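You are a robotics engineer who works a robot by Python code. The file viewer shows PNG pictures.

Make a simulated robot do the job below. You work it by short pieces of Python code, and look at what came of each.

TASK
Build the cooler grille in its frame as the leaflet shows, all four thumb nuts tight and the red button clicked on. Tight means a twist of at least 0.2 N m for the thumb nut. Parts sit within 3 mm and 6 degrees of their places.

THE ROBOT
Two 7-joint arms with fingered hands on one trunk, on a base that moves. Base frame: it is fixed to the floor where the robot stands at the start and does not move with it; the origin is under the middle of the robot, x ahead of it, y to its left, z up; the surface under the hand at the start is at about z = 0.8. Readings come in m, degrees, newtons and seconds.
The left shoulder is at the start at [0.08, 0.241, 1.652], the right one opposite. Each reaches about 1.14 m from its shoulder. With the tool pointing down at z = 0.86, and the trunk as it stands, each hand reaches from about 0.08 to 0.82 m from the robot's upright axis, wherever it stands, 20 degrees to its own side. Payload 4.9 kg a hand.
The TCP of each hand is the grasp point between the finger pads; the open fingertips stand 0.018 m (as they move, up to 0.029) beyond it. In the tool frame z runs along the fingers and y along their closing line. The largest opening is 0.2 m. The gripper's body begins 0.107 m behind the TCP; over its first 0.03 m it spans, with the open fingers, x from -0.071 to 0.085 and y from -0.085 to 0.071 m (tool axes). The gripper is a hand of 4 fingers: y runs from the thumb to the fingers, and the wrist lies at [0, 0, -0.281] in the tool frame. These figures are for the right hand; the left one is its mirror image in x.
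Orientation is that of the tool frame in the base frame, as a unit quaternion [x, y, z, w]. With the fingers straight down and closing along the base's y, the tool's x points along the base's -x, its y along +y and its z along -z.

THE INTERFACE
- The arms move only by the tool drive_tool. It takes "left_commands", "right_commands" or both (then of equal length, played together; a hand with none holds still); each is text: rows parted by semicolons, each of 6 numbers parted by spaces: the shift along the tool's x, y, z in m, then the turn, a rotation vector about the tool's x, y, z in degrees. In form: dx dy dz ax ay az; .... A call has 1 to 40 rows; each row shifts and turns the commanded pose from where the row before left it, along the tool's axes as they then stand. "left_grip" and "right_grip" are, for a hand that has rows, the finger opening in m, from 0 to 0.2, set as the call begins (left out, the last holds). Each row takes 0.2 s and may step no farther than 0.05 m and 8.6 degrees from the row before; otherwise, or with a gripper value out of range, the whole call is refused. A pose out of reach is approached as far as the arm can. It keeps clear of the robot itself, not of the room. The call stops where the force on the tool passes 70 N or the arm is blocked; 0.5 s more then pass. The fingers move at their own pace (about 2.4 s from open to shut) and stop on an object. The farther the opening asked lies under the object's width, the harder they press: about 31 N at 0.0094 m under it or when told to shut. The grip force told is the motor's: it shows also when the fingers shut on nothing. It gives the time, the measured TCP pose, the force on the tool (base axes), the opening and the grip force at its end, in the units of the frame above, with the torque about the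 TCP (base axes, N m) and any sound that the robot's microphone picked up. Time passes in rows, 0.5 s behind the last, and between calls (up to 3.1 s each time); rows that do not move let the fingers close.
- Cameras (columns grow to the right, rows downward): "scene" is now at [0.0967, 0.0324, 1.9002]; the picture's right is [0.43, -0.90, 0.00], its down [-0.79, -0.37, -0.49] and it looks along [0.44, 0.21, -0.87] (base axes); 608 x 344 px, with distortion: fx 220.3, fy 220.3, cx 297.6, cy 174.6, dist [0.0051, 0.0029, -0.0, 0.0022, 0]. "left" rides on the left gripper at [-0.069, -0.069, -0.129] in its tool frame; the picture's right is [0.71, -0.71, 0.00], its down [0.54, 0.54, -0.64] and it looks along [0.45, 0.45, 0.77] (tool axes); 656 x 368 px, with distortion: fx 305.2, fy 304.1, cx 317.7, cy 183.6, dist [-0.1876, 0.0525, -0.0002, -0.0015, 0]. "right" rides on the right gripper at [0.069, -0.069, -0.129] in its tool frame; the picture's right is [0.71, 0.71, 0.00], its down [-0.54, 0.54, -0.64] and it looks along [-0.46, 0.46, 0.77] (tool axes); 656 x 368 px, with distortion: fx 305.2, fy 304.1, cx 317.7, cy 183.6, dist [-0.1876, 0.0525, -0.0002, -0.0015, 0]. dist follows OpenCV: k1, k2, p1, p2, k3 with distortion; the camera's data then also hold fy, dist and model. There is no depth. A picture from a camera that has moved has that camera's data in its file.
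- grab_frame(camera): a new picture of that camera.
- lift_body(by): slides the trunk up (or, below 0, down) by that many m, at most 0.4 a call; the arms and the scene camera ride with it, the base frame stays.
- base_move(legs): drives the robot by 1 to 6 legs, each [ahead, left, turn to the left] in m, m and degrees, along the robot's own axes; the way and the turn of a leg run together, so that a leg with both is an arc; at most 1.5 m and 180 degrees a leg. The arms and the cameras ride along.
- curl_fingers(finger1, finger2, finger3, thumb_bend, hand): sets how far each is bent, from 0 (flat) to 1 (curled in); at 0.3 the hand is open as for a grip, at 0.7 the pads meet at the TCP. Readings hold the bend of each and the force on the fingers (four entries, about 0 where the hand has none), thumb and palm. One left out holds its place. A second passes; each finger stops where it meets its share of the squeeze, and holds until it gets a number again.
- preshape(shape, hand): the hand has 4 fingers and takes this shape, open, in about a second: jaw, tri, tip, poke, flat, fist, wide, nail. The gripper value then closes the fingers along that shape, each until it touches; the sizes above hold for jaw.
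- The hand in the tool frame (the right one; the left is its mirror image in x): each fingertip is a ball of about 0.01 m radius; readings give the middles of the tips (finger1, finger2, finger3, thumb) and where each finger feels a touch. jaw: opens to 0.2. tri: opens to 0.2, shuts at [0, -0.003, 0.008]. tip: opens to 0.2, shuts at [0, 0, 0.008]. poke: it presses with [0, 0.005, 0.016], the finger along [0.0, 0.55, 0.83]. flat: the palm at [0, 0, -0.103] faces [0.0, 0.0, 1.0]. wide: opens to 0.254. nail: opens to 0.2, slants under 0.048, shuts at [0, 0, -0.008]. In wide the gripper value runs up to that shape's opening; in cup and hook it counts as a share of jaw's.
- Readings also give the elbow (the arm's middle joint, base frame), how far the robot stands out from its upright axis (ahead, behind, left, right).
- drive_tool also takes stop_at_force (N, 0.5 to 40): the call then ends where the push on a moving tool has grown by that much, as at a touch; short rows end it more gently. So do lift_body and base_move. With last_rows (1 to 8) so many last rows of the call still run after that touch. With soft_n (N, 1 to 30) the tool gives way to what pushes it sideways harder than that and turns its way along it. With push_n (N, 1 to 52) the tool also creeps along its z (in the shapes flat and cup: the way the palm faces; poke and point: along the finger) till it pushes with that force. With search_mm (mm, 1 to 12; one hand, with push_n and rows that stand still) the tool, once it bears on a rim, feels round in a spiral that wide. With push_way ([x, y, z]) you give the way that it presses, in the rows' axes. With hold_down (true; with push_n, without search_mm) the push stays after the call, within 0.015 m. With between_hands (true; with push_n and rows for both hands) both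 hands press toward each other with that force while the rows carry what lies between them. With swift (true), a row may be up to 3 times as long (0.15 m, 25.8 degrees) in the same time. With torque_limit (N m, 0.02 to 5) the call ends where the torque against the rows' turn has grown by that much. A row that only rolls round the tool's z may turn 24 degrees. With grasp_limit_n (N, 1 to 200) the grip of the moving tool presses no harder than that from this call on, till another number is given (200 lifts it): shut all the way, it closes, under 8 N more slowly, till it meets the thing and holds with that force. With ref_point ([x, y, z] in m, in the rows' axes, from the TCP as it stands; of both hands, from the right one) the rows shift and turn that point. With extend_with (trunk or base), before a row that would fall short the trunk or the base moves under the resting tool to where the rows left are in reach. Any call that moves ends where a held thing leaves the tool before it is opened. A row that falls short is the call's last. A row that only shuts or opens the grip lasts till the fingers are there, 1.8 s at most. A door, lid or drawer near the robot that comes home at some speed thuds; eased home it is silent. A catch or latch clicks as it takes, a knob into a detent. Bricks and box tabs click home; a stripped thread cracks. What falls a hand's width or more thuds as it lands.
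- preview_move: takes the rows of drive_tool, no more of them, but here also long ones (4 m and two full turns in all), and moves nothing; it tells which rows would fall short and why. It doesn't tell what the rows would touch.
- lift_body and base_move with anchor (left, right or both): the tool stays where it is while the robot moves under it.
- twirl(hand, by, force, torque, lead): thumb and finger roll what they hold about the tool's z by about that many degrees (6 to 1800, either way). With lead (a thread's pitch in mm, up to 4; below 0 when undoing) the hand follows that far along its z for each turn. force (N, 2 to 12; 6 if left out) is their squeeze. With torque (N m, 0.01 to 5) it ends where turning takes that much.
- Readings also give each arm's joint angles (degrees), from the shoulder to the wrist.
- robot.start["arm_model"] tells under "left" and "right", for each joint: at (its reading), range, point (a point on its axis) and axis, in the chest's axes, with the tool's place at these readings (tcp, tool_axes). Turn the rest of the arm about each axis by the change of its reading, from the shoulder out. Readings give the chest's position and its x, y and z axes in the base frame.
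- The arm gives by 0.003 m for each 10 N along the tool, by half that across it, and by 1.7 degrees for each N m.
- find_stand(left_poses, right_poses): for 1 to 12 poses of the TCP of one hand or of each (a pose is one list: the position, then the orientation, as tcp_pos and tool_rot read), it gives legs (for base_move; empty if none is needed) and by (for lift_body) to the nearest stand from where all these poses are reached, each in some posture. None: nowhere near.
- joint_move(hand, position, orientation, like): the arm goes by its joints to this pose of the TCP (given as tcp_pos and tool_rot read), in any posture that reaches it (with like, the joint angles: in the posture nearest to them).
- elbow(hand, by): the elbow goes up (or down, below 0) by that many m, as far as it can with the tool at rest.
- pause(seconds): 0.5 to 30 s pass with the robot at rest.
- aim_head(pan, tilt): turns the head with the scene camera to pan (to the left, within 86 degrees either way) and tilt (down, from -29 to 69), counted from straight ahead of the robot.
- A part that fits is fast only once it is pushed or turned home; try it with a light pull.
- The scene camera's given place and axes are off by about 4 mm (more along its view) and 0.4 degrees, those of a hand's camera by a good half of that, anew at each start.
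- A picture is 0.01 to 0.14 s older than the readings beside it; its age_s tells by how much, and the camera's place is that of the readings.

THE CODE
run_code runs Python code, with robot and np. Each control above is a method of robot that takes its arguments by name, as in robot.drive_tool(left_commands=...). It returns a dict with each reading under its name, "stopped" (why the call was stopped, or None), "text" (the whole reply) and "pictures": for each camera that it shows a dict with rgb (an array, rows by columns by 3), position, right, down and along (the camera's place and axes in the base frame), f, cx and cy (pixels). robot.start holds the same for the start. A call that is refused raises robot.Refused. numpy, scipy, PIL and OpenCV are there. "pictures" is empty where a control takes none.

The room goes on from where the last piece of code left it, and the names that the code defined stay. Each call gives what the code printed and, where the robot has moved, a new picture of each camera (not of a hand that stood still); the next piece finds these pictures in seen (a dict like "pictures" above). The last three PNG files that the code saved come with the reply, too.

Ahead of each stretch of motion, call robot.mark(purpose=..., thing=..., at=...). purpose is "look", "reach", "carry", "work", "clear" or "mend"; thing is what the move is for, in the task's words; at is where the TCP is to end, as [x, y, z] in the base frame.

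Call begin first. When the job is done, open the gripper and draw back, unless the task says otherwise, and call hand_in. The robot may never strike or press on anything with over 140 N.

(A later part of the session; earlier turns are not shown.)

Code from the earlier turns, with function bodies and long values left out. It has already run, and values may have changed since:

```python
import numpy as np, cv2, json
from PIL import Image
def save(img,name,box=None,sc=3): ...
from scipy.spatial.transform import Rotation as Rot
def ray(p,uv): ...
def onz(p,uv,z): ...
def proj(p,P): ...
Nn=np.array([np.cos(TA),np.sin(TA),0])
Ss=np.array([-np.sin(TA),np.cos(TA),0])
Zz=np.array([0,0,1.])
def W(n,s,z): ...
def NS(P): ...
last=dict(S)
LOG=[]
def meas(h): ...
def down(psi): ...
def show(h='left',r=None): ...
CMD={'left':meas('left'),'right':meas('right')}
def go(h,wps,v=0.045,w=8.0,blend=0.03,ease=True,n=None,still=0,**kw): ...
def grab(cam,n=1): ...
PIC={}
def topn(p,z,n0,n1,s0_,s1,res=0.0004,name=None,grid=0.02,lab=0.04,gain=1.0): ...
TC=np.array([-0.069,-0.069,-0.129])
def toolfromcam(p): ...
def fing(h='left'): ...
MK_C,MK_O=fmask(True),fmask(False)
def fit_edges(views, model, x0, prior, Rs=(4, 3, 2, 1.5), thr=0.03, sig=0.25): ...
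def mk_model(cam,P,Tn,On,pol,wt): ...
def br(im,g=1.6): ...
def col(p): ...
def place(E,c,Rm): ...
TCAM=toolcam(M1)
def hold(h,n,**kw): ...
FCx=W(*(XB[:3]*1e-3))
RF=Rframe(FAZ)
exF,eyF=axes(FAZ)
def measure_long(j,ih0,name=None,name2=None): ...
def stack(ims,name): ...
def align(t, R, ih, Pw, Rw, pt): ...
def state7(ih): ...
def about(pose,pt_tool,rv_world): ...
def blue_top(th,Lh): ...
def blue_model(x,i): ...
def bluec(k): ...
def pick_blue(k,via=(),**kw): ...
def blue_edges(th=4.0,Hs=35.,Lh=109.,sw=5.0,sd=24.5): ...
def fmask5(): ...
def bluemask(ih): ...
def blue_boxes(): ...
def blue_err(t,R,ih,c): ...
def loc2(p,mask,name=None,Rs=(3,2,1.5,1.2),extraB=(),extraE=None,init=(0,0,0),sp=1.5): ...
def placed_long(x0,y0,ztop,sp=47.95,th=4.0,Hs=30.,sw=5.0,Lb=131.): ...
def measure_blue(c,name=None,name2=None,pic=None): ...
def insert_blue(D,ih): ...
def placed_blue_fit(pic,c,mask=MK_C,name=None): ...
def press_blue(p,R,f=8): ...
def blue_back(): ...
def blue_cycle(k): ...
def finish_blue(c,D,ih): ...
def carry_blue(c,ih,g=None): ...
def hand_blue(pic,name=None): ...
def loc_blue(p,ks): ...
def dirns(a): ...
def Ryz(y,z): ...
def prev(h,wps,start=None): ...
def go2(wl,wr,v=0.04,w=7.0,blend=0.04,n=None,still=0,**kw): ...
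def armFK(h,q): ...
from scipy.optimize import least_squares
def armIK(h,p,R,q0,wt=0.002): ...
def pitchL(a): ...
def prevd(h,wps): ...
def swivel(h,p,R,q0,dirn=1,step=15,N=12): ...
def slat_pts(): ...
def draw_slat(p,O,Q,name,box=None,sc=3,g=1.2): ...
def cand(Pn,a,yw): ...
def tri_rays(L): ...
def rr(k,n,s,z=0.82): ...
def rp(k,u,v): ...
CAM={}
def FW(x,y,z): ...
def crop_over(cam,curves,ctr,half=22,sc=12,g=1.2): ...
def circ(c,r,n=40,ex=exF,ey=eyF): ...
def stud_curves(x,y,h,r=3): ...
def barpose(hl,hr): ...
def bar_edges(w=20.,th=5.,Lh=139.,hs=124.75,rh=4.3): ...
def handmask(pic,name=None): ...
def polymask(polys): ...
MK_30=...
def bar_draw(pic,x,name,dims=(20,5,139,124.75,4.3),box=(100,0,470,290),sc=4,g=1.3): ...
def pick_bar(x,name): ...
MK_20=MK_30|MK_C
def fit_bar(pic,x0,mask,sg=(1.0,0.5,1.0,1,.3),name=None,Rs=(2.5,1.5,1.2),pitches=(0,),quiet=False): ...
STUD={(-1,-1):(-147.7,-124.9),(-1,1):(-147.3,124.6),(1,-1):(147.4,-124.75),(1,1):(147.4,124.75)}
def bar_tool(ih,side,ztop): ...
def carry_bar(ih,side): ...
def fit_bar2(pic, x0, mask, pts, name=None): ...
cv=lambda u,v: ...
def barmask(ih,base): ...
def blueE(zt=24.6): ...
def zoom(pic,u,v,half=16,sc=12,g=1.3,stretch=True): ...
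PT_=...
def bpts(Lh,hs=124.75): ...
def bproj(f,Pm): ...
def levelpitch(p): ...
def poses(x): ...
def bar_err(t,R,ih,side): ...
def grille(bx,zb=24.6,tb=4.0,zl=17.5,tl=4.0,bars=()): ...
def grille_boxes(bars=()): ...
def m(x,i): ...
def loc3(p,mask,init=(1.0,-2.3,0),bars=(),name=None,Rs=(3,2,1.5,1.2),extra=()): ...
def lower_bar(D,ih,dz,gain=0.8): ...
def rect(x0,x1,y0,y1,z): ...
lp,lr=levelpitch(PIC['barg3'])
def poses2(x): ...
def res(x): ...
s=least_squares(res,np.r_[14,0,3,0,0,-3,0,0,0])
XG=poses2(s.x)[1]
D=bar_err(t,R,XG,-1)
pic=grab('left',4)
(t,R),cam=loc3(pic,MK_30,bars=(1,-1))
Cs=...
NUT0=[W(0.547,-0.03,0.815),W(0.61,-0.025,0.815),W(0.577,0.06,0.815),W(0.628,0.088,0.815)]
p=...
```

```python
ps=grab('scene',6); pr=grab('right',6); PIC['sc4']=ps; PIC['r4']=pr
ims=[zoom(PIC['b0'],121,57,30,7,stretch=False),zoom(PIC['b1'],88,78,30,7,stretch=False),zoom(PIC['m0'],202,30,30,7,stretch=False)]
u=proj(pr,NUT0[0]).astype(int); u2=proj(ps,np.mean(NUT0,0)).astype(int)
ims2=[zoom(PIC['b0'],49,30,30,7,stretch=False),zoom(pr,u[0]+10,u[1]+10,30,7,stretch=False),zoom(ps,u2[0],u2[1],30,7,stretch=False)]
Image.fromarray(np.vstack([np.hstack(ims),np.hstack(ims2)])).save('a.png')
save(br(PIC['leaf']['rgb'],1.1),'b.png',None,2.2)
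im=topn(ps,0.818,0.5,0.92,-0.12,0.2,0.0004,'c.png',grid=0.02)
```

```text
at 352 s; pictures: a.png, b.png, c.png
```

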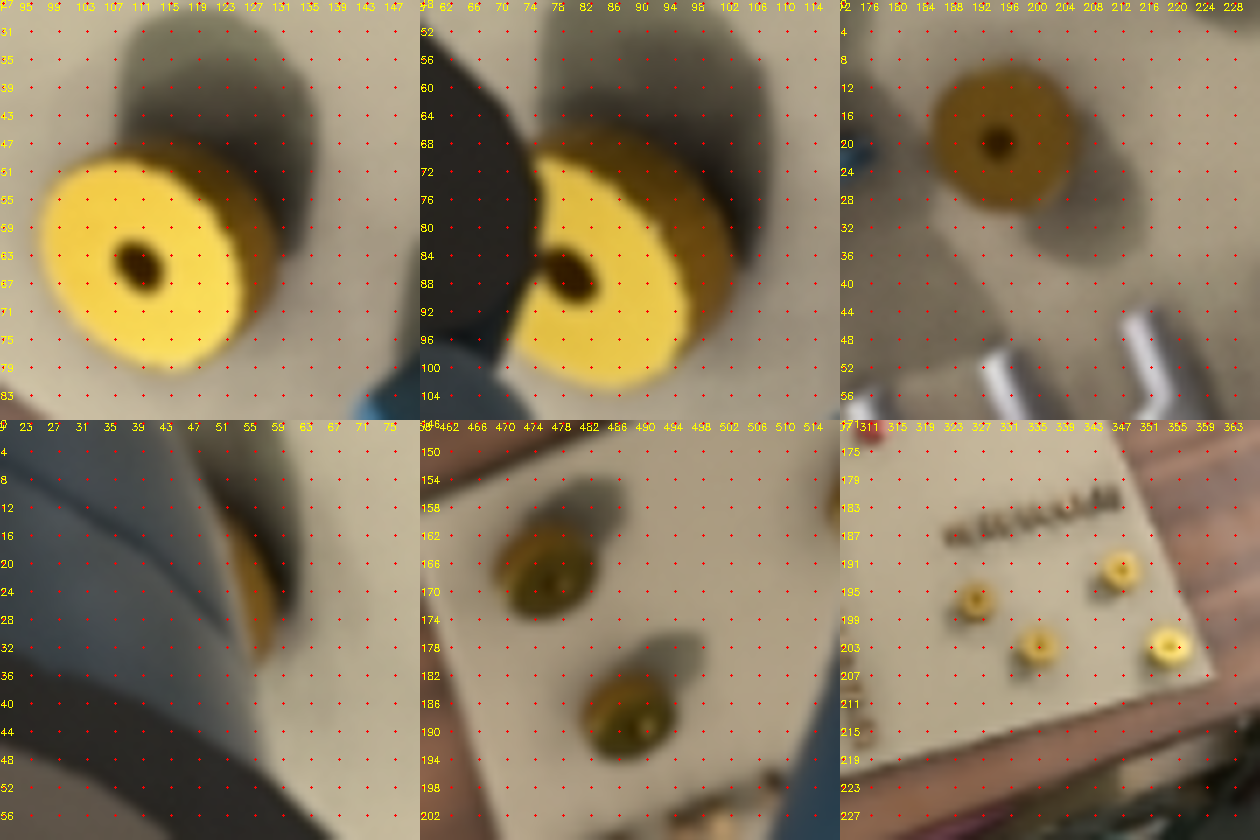

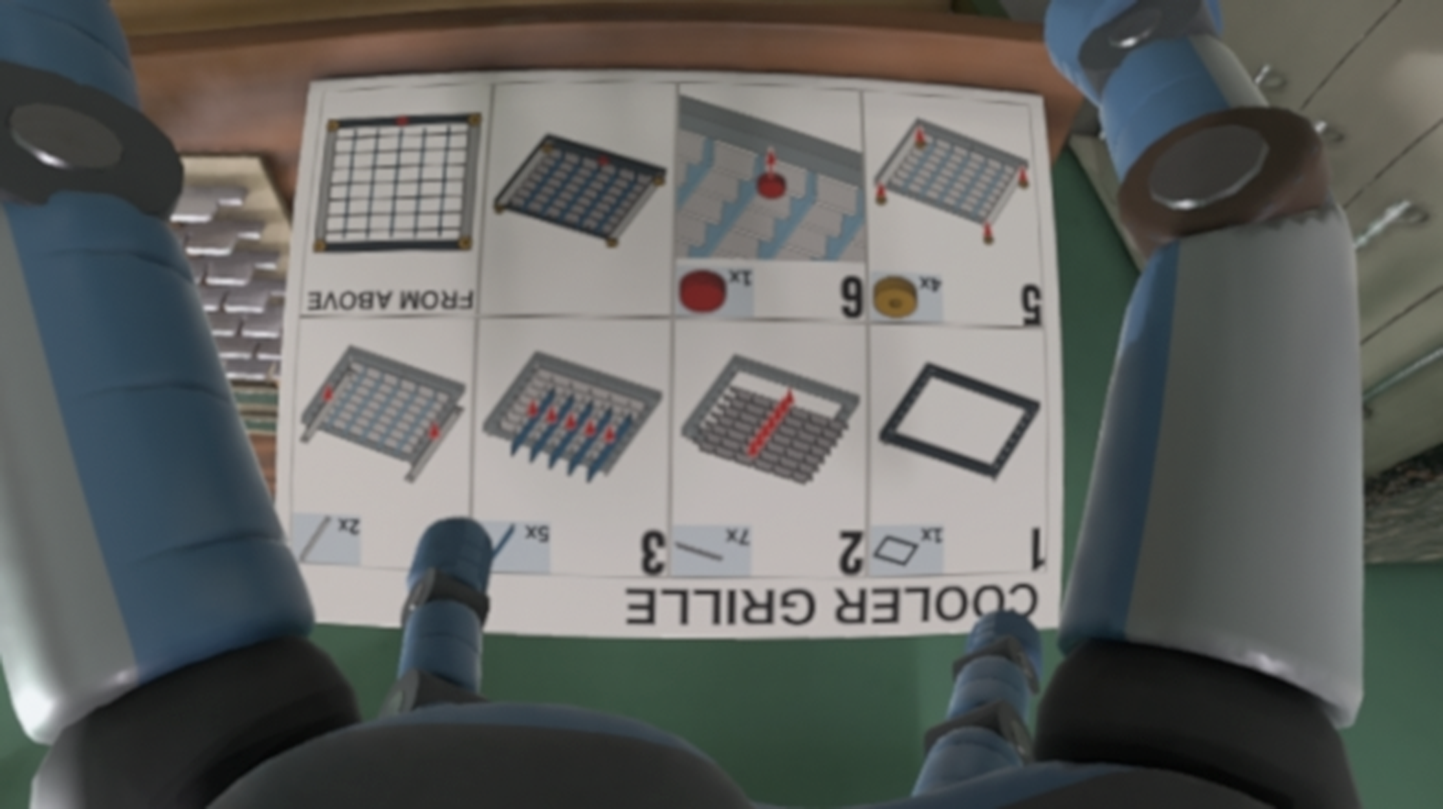

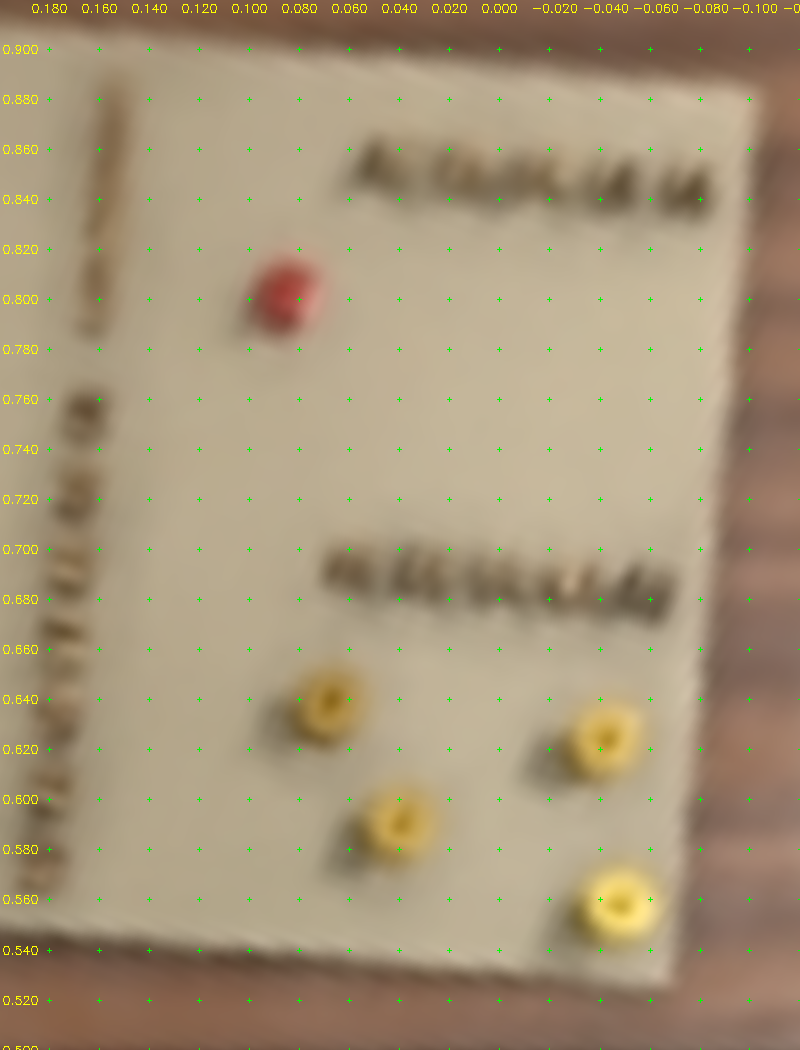

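```python
X,e=tri_rays([rp('b0',110.3,64.7),rp('b1',78.3,86.8),rp('r4',487.5,190.5)]); print(NS(X).round(4),e)
X3,e=tri_rays([rp('m0',194.3,20),(np.array(ps['position'])+W(-0.009,0.006,0),ray(ps,(326.2,196.2)))]); print(NS(X3).round(4),e)
for z in (0.822,0.826,0.83):
    print(z,[NS(onz(ps,uv,z))[:2].round(4).tolist() for uv in ((353.7,202.9),(346.9,191.9),(335.0,202.8),(326.2,196.2))],NS(onz(PIC['m0'],(194.3,20),z))[:2].round(4),NS(onz(PIC['b0'],(110.3,64.7),z))[:2].round(4),[NS(onz(pr,uv,z))[:2].round(4).tolist() for uv in((476.5,169.5),(488,189.5))])
z=X[2]
Cs=[(circ(X,0.014),(255,0,0)),(circ(X-Zz*0.009,0.014),(0,255,255)),(circ(X,0.003),(255,0,0)),(circ(np.r_[X[:2],0.8095],0.007),(255,0,255))]
Image.fromarray(np.hstack([crop_over(PIC[k],Cs,X,30,11,1.1) for k in ('b0','b1')])).save('a.png')
print(last['left joints allow a turn about the tool\'s z of'])
```

```text
[ 0.6078 -0.0314  0.8234] [np.float64(0.7), np.float64(1.0), np.float64(0.9)]
[0.6277 0.0746 0.8247] [np.float64(0.5), np.float64(0.5)]
0.822 [[0.5563, -0.0468], [0.6228, -0.042], [0.5889, 0.041], [0.6372, 0.0679]] [0.6294 0.0747] [ 0.6065 -0.0324] [[0.5455, -0.0362], [0.6083, -0.0303]]
0.826 [[0.5552, -0.0452], [0.6214, -0.0404], [0.5877, 0.0423], [0.6358, 0.0691]] [0.6277 0.0745] [ 0.608  -0.0297] [[0.5414, -0.0367], [0.6036, -0.0308]]
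0.83 [[0.554, -0.0437], [0.62, -0.0389], [0.5864, 0.0435], [0.6343, 0.0702]] [0.626  0.0743] [ 0.6095 -0.0269] [[0.5373, -0.0371], [0.599, -0.0314]]
[80.0, -340.0]
at 352 s; pictures: a.png
```

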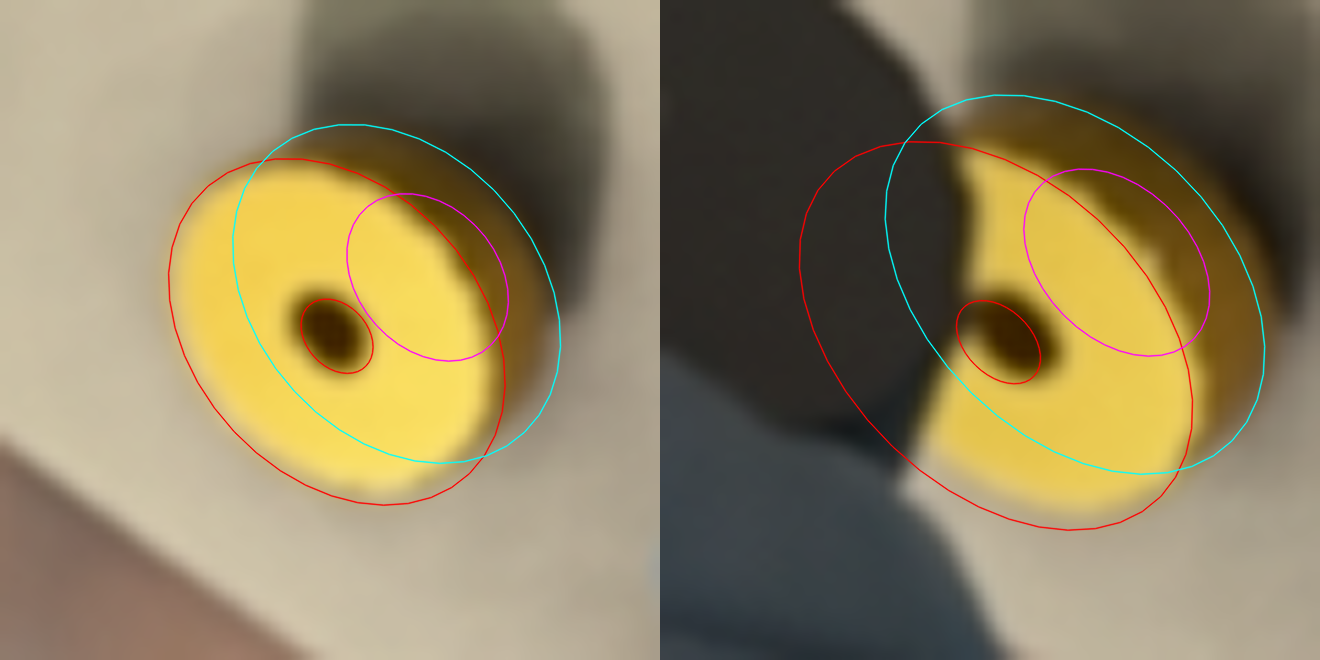

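```python
NUT={'A':W(0.6278,0.0746,0.8234),'B':W(0.579,0.049,0.8234),'C':W(0.6078,-0.0314,0.8234),'D':W(0.5435,-0.0365,0.8234)}
Rn_=down(-75.7)
g=np.r_[NUT['A'][:2],0.8285]+Rn_[:,0]*0.002
robot.mark(purpose='reach',thing='thumb nut 1',at=list(g))
p,R=CMD['left']
wps=[(W(0.87,0.44,0.90),down(-150)),(g+Zz*0.06+Ss*0.03+Nn*0.02,Rn_),(g+Zz*0.032,Rn_)]
print(prevd('left',wps))
r=go('left',wps,blend=0.03,left_grip=0.039); show(); fing()
pic=grab('left',4); PIC['nh1']=pic; save(br(pic['rgb'],1.1),'a.png',None,2.2)
```

```text
(15, 'every row is in reach')
left t 356.3 stop None p [0.5963 0.2093 0.8604] ns [0.6275 0.0753 0.8604] yaw -75.9 z [ 0.  0. -1.] F [-0.9, 0.1, -0.5] T [0.01, -0.03, -0.01] w 0.0396 g 0.1 j [-69.0, 57.2, 120.0, 86.8, -54.3, -63.1, 11.4] elb [0.279 0.176 1.348]
w 0.0396 g 0.1 bend [0.0, 0.62, 0.0, 0.62] ff [0.0, 0.1, 0.0, 0.0, 0.1, 0.0] tips [[-0.1456, -0.0005, -0.0123], [0.0001, 0.0292, 0.0079], [0.1469, 0.0002, -0.013], [0.0004, -0.0287, 0.0079]] {}
at 356 s; pictures: scene, left, a.png
```

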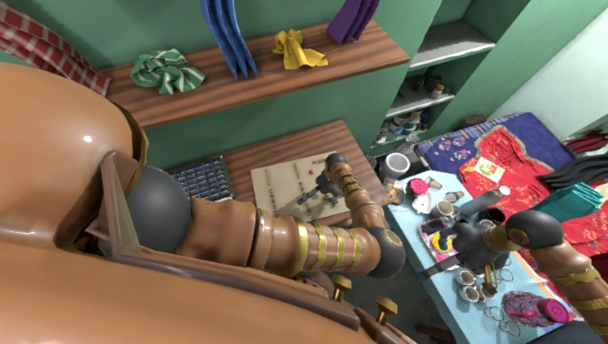

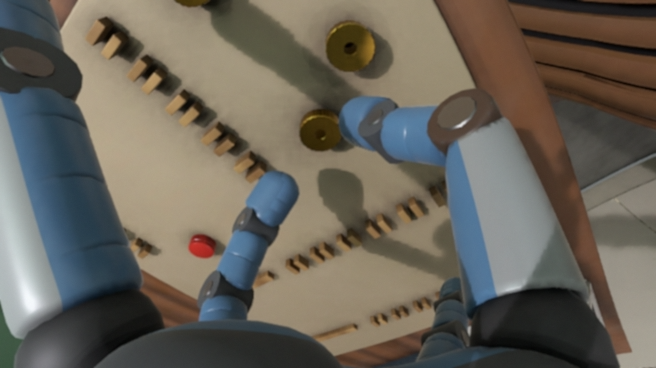

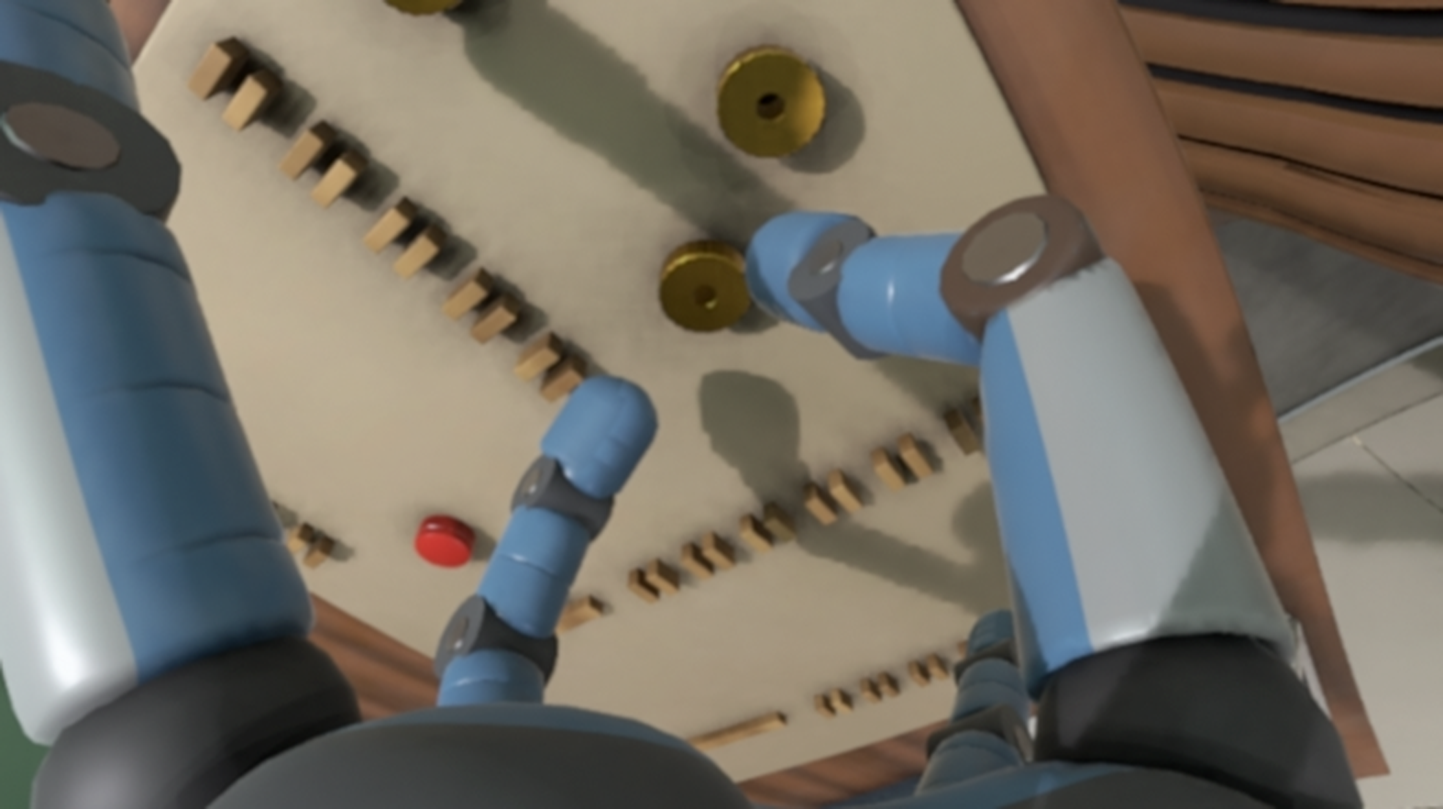

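```python
def nut_edges(r=13.7,h=9.,rh=3.0,view=None):
    E=[]
    for a in np.radians(np.arange(0,360,10)):
        c,s_=np.cos(a),np.sin(a); near=(c*view[0]+s_*view[1])>0.15
        E.append((r*c,r*s_,0,-s_,c,0,c,s_,0,0,0.25 if near else 1))
        E.append((r*c,r*s_,h,-s_,c,0,c,s_,0,0,0.5 if (c*view[0]+s_*view[1])>0.4 else 0))
    for a in np.radians(np.arange(0,360,30)):
        c,s_=np.cos(a),np.sin(a); E.append((rh*c,rh*s_,0,-s_,c,0,c,s_,0,0,0.4))
    return np.array(E,float)
def nut_draw(pic,x,r,h,name=None,half=36,sc=10,extra=()):
    T=dict(TCAM); T['rgb']=pic['rgb']; c=np.array(x[:3])*1e-3; e=np.eye(3)
    Cs=[(circ(c,r*1e-3,60,e[0],e[1]),(255,0,0)),(circ(c+e[2]*h*1e-3,r*1e-3,60,e[0],e[1]),(0,255,255)),(circ(c,0.003,30,e[0],e[1]),(255,0,0))]+list(extra)
    im=crop_over(T,Cs,c,half,sc,1.6)
    if name: Image.fromarray(im).save(name)
    return im
def thumbmask(pic):
    a=pic['rgb'].astype(float); m=((a[...,2]>a[...,0]*1.15+4)).astype(np.uint8); return cv2.dilate(m,np.ones((5,5),np.uint8))>0
def fit_nut(pic,x0,sg,r=13.7,h=9,free=False,Rs=(3,2,1.5)):
    x0=np.r_[x0,r,h]; v=(TC*1e3-x0[:3])[:2]; v/=np.linalg.norm(v); sg=np.r_[sg,[1,1.5] if free else [0.01,0.01]]
    def m(x,i): return mk_model(TCAM,*place(nut_edges(x[3],x[4],3.0,v),x[:3]*1e-3,np.eye(3)))
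    x,sd,st,ms=fit_edges([(col(pic),thumbmask(pic))],m,x0,lambda x:np.tile((x-x0)/sg/3,9),Rs=Rs,thr=0.01,sig=0.3)
    print('nut',x.round(2),sd.round(2),st); return x
tt,RR_=toolfromcam(pic); ims=[]
for k,uv in (('A',(320.3,133.5)),('B',(349.7,47.3))):
    P=onz(pic,uv,0.8234); print(NS(P).round(4)); x=fit_nut(pic,RR_.T@(P-tt)*1e3,(2,2,0.05),free=True); ims.append(nut_draw(pic,x,x[3],x[4])); NUT[k]=tt+RR_@x[:3]*1e-3
    if k=='A': XN=x
Image.fromarray(np.hstack(ims)).save('a.png')
print(NS(tri_rays([rp('m0',194.3,20),rp('nh1',320.3,133.5)])[0]))
im=topn(pic,0.8234,0.54,0.84,-0.08,0.26,0.0003,'b.png',grid=0.02)
```

```text
[0.6253 0.0784 0.8234]
nut [ 1.29 -0.85 36.96 13.17  8.37] [0.09 0.1  0.05 0.08 0.49] [(56, 0.2)]
[0.5771 0.05   0.8234]
nut [-25.32 -49.55  36.8   12.98  10.42] [0.07 0.05 0.05 0.05 0.79] [(70, 0.24)]
[0.62260656 0.07402174 0.83421356]
at 356 s; pictures: a.png, b.png
```

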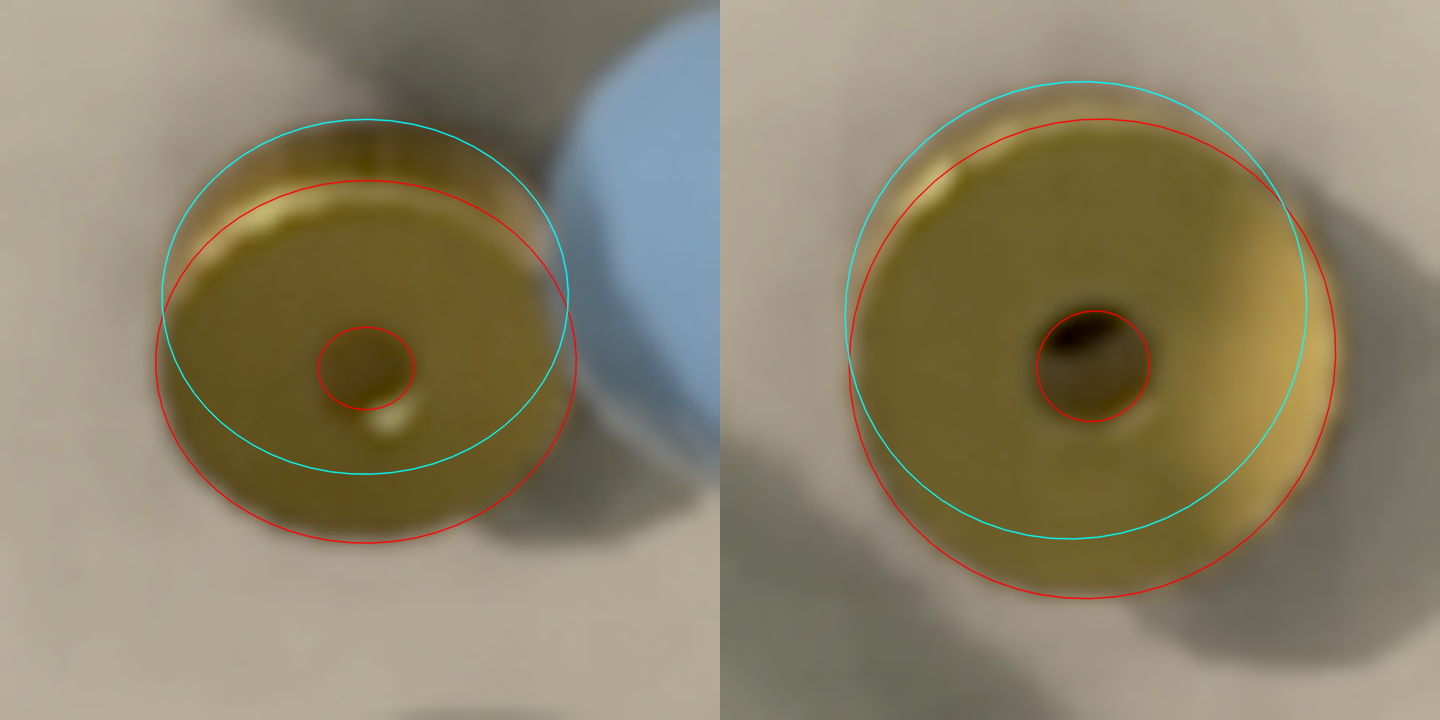

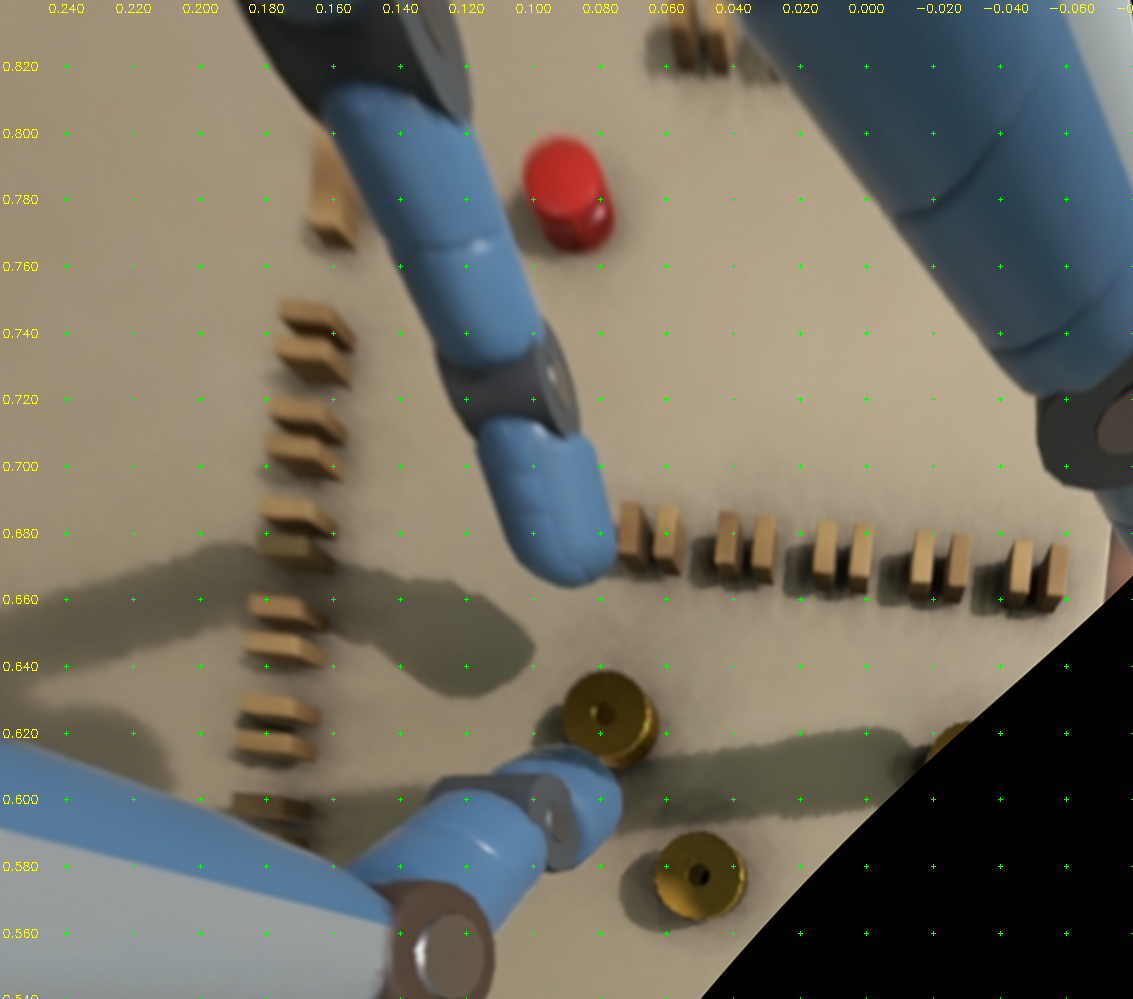

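```python
def pick_nut(x,w=0.0215,zt=0.8288):
    p,R=CMD['left']; dv=np.r_[x[0]+2,x[1]+0.3,0]*1e-3; dz=meas('left')[0][2]-zt
    r=go('left',[(p+R@dv-Zz*0.01,R),(p+R@dv-Zz*dz,R)],v=0.007,blend=0.003,ease=False,stop_at_force=3); show()
    assert meas('left')[0][2]<zt+0.002
    r=hold('left',3,left_grip=w); show(); fing()
pick_nut(XN+[0.3,0.3,0,0,0])
pic=grab('left',4); PIC['ng1']=pic
x=fit_nut(pic,[-2,-0.3,5],(1.5,1,1.5),r=13.05,h=9); nut_draw(pic,x,13.05,9,'a.png',half=45)
```

```text
left t 358.0 stop None p [0.5944 0.2126 0.8283] ns [0.6263 0.0789 0.8283] yaw -75.9 z [ 0.  0. -1.] F [-0.6, 0.6, -0.9] T [0.0, -0.01, 0.03] w 0.0396 g 0.1 j [-68.0, 54.6, 120.5, 82.4, -53.3, -60.7, 12.7] elb [0.289 0.183 1.333]
left t 359.9 stop None p [0.5942 0.2127 0.8284] ns [0.6262 0.079  0.8284] yaw -75.9 z [ 0.  0. -1.] F [0.4, -0.4, -0.1] T [0.0, 0.01, 0.02] w 0.0265 g 17.3 j [-68.0, 54.6, 120.5, 82.5, -53.2, -60.7, 12.7] elb [0.289 0.183 1.333]
w 0.0265 g 17.3 bend [0.17, 0.67, 0.21, 0.65] ff [0.1, 13.0, 0.0, 0.0, 13.0, 0.0] tips [[-0.1293, 0.0, 0.0016], [-0.0013, 0.0192, 0.0066], [0.1239, 0.0005, 0.0016], [-0.0001, -0.0191, 0.0065]] {'left_touch': [None, [-0.0023, 0.0122, 0.0058], None, [0.0009, -0.0124, 0.0059]]}
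nut [-3.24  0.12  3.81 13.05  9.  ] [0.28 0.3  0.54 0.01 0.01] [(44, 0.36)]
at 360 s; pictures: scene, left, a.png
```

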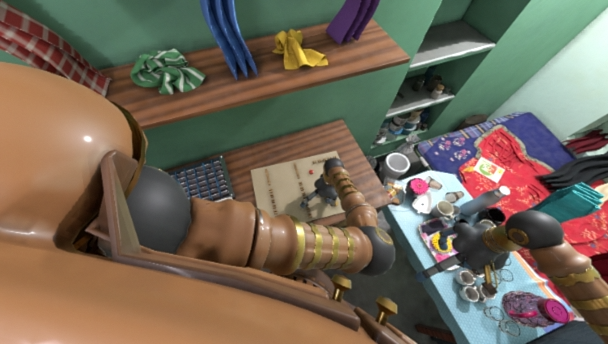

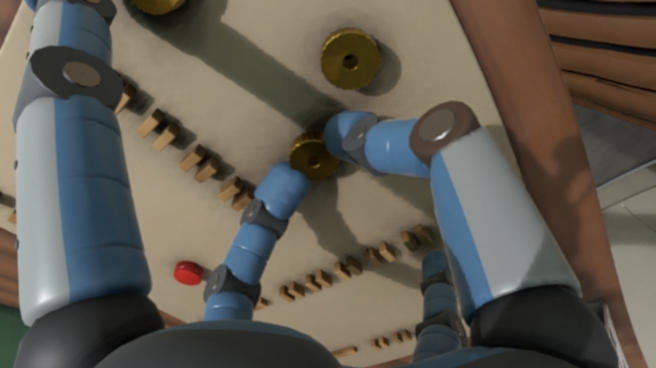

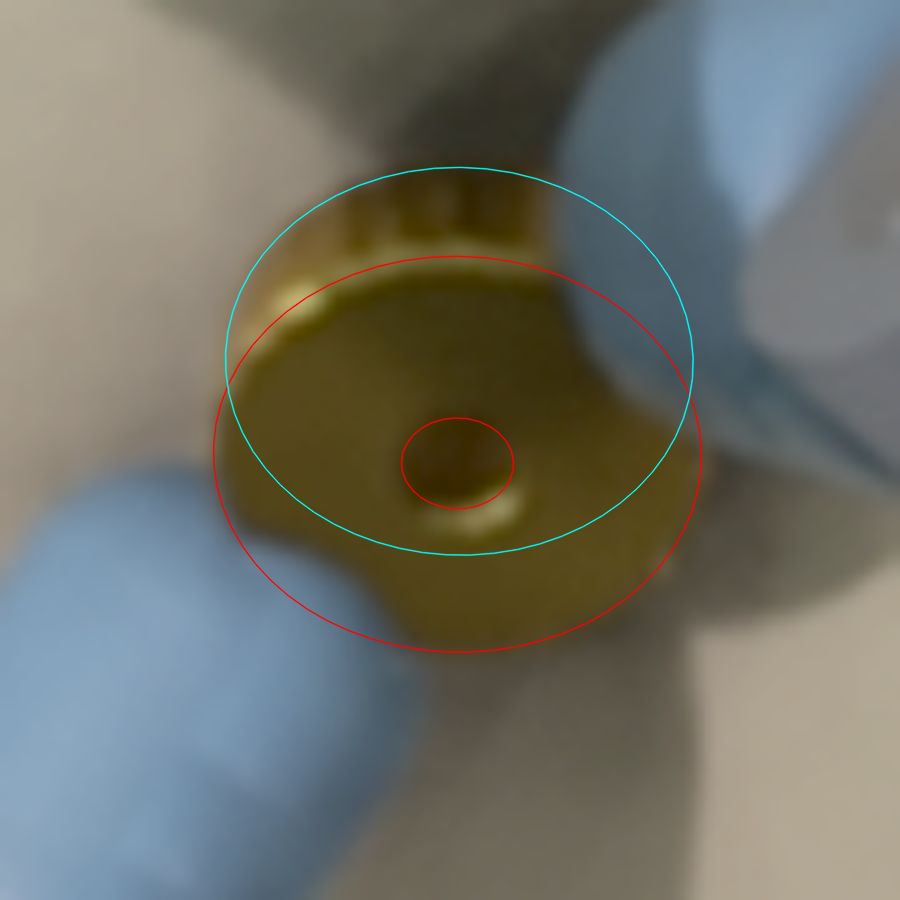

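```python
NI=np.array([-2.7,0.3,4.2]); NH=14.0
Rs_=down(-73.0)
def over_stud(key,R,ni,ztop): return FW(*STUD[key],ztop)-R@ni*1e-3
tg=over_stud((-1,-1),Rs_,NI,20+20+NH)
robot.mark(purpose='carry',thing='thumb nut 1',at=list(tg-Zz*0.022))
p,R=CMD['left']
wps=[(p+Zz*0.045+Nn*0.005,R),(W(0.77,0.28,0.90),Rs_),(tg+Zz*0.015-Ss*0.03,Rs_),(tg,Rs_)]; print(prevd('left',wps))
r=go('left',wps,v=0.04,blend=0.03); show(); fing()
pic=grab('left',4); PIC['np1']=pic; save(br(pic['rgb'],1.2),'a.png',None,2.2)
```

```text
(14, 'every row is in reach')
left t 364.1 stop None p [0.6637 0.6873 0.8824] ns [0.7967 0.5274 0.8824] yaw -73.3 z [ 0.001  0.004 -1.   ] F [-0.5, 0.7, -0.7] T [-0.03, -0.02, 0.0] w 0.0265 g 17.2 j [-39.5, 32.9, 118.8, 103.8, -28.4, -86.8, -32.4] elb [0.451 0.302 1.222]
w 0.0265 g 17.2 bend [0.26, 0.67, 0.26, 0.65] ff [0.0, 12.7, 0.0, 0.1, 12.7, 0.1] tips [[-0.1164, -0.0002, 0.0065], [-0.0009, 0.0189, 0.0064], [0.1158, 0.0, 0.0058], [-0.0001, -0.0191, 0.0065]] {'left_touch': [None, [-0.0017, 0.0117, 0.0062], None, [0.0013, -0.0121, 0.0061]]}
at 364 s; pictures: scene, left, a.png
```

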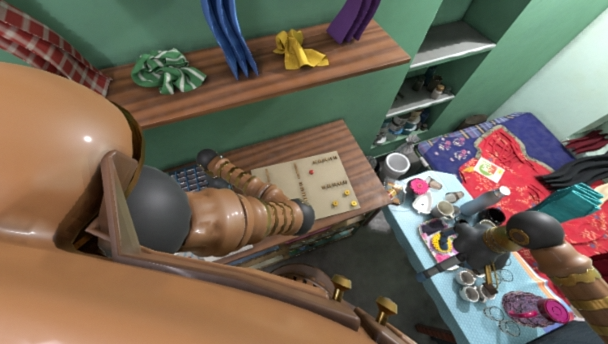

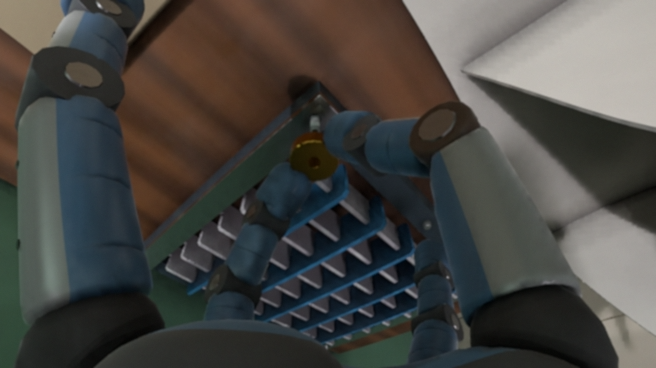

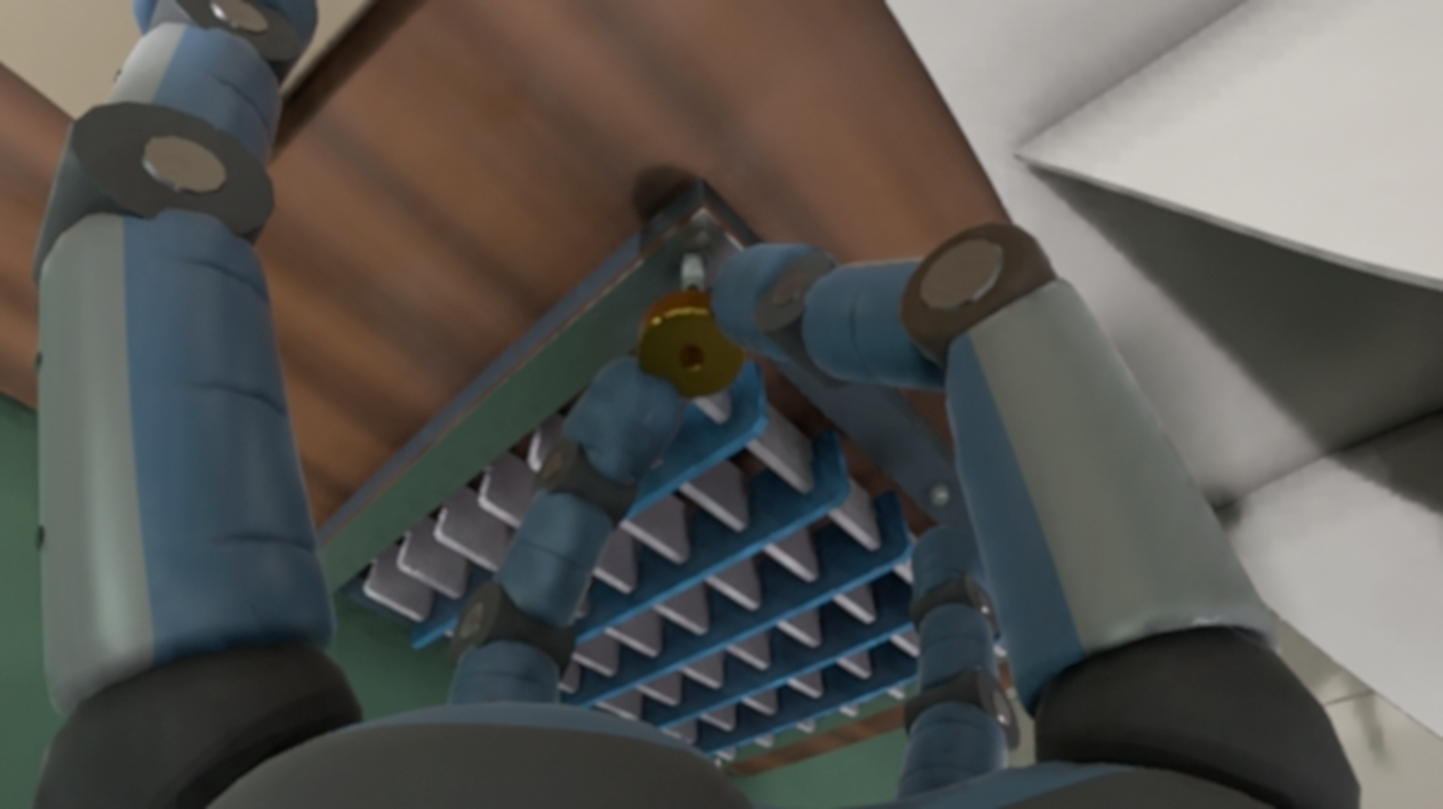

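```python
MK_N=MK_30|MK_C|polymask([[(60,0),(150,0),(146,30),(126,62),(128,110),(156,290),(170,330),(60,330)],[(412,235),(445,235),(470,340),(405,368)],[(286,128),(345,128),(345,186),(286,186)]])
def nut_measure(pic,key,init=(0,0,0),name='a.png',ni=None,extra=()):
    (t,R),cam=loc3(pic,MK_N,init=init,bars=(1,-1),name='b.png',extra=extra)
    x=fit_nut(pic,NI if ni is None else ni,(1.0,1.0,0.7),r=13.05,h=9,Rs=(2.5,1.5,1.2))
    c=t+R@x[:3]*1e-3; e=(c-FCx)@RF*1e3-np.r_[STUD[key],20+NH]; print('nut - stud (x left, y back, gap)',e.round(2),'tilt',np.degrees(R[:2,2]).round(2))
    Cs=[(circ(FW(*STUD[key],z),0.003),(255,255,0)) for z in (5.5,20)]+[(np.array([FW(STUD[key][0]+a*10,STUD[key][1]+b*13.6,5.5) for a,b in ((1,1),(1,-1),(-1,-1),(-1,1),(1,1))]),(255,0,255))]
    Cs+=[(circ(c,0.01305),(255,0,0)),(circ(c,0.003),(255,0,0)),(circ(c-Zz*0.009,0.01305),(0,255,255))]
    Image.fromarray(crop_over(cam,Cs,c-Zz*0.022,48,11,1.7)).save(name)
    return e,x,t,R
e,x,t,R=nut_measure(pic,(-1,-1))
```

```text
frame [-0.89  0.04  1.97 -0.21  0.05 -0.02] [0.18 0.18 0.27] [(385, 0.38)] 120.3
nut [-2.63  0.29  3.92 13.05  9.  ] [0.25 0.3  0.48 0.01 0.01] [(36, 0.32)]
nut - stud (x left, y back, gap) [-0.54  0.19 20.95] tilt [-0.23  0.05]
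at 364 s; pictures: b.png, a.png
```

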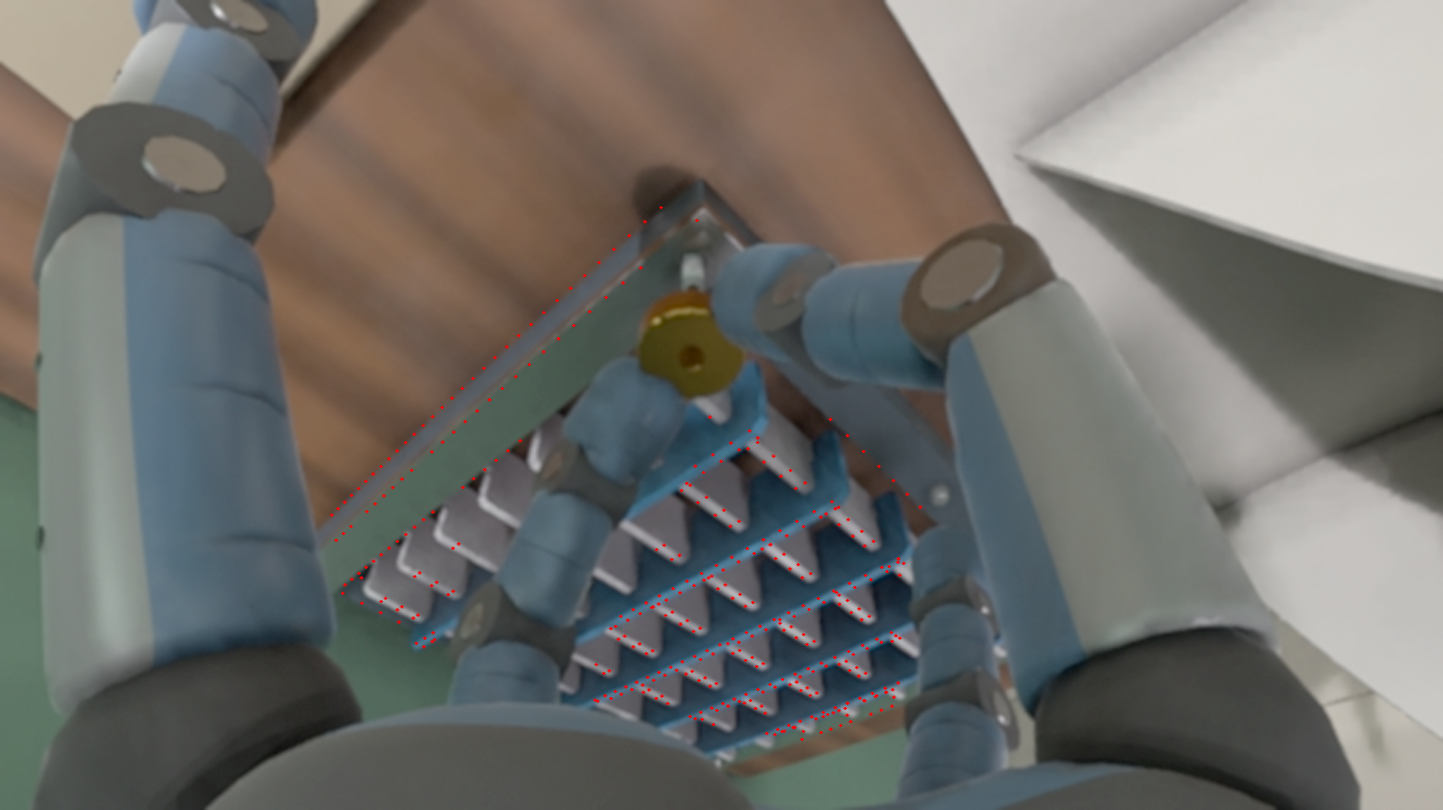

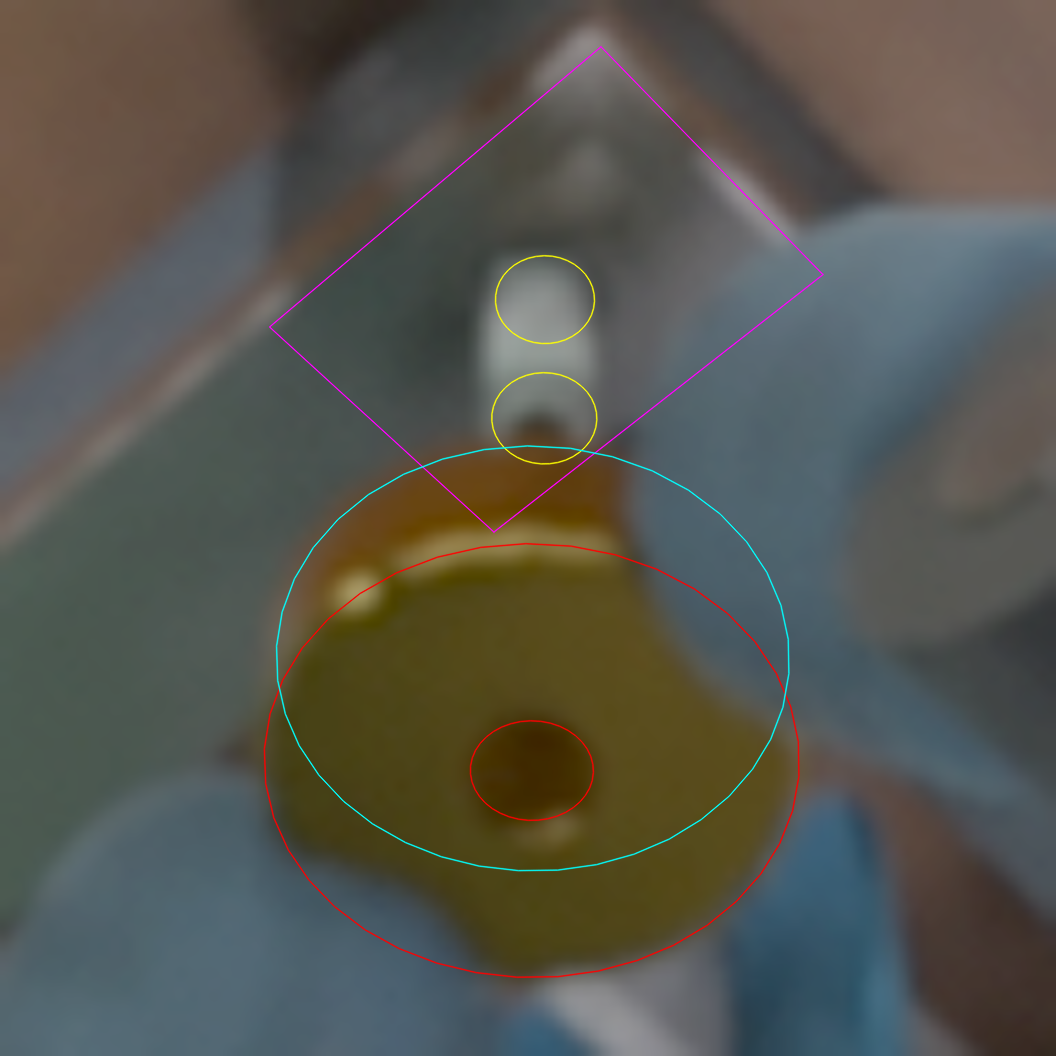

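```python
p,R=CMD['left']; z0=meas('left')[0][2]; print(z0, toolfromcam(pic)[0][2])
q=p+exF*0.0003+eyF*0.0002
r=go('left',[(q-Zz*0.016,R)],v=0.008,ease=False,stop_at_force=3) 
r=go('left',[(q-Zz*0.034,R)],v=0.003,ease=False,stop_at_force=3); show(); fing(); print(r['text'].split('\n')[-1], last.get('heard') if 'heard' in LOG[-1] else None)
pic=grab('left',4); PIC['np2']=pic
e,x,t,R=nut_measure(pic,(-1,-1))
```

```text
0.8824 0.8833490556105259
left t 367.2 stop stopped in row 7 (left hand): the force on the tool changed by as much as was asked; the commanded pose now lies on the row's line, as far along as the tool got p [0.6643 0.6874 0.8518] ns [0.7973 0.5273 0.8518] yaw -73.3 z [ 0.001  0.004 -1.   ] F [-0.3, 0.8, -0.4] T [0.0, 0.0, 0.0] w 0.0253 g 14.8 j [-38.9, 31.8, 119.4, 99.5, -27.5, -83.2, -31.5] elb [0.456 0.308 1.218]
w 0.0253 g 14.8 bend [0.26, 0.67, 0.26, 0.65] ff [0.0, 11.4, 0.0, 0.1, 11.2, 0.0] tips [[-0.1164, -0.0002, 0.0065], [-0.0009, 0.0189, 0.0064], [0.1158, 0.0, 0.0058], [0.0008, -0.019, 0.007]] {'left_touch': [None, [-0.0006, 0.0124, 0.0054], None, [0.0011, -0.0116, 0.0064]]}
stopped in row 7 (left hand): the force on the tool changed by as much as was asked; the commanded pose now lies on the row's line, as far along as the tool got None
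frame [-1.3  -1.26  0.57 -0.09 -0.09 -0.03] [0.18 0.22 0.27] [(236, 0.3)] 89.7
nut [-3.14 -0.73  2.64 13.05  9.  ] [0.27 0.29 0.52 0.01 0.01] [(38, 0.56)]
nut - stud (x left, y back, gap) [ 0.77  0.56 -9.68] tilt [-0.13  0.32]
at 367 s; pictures: scene, left, b.png, a.png
```

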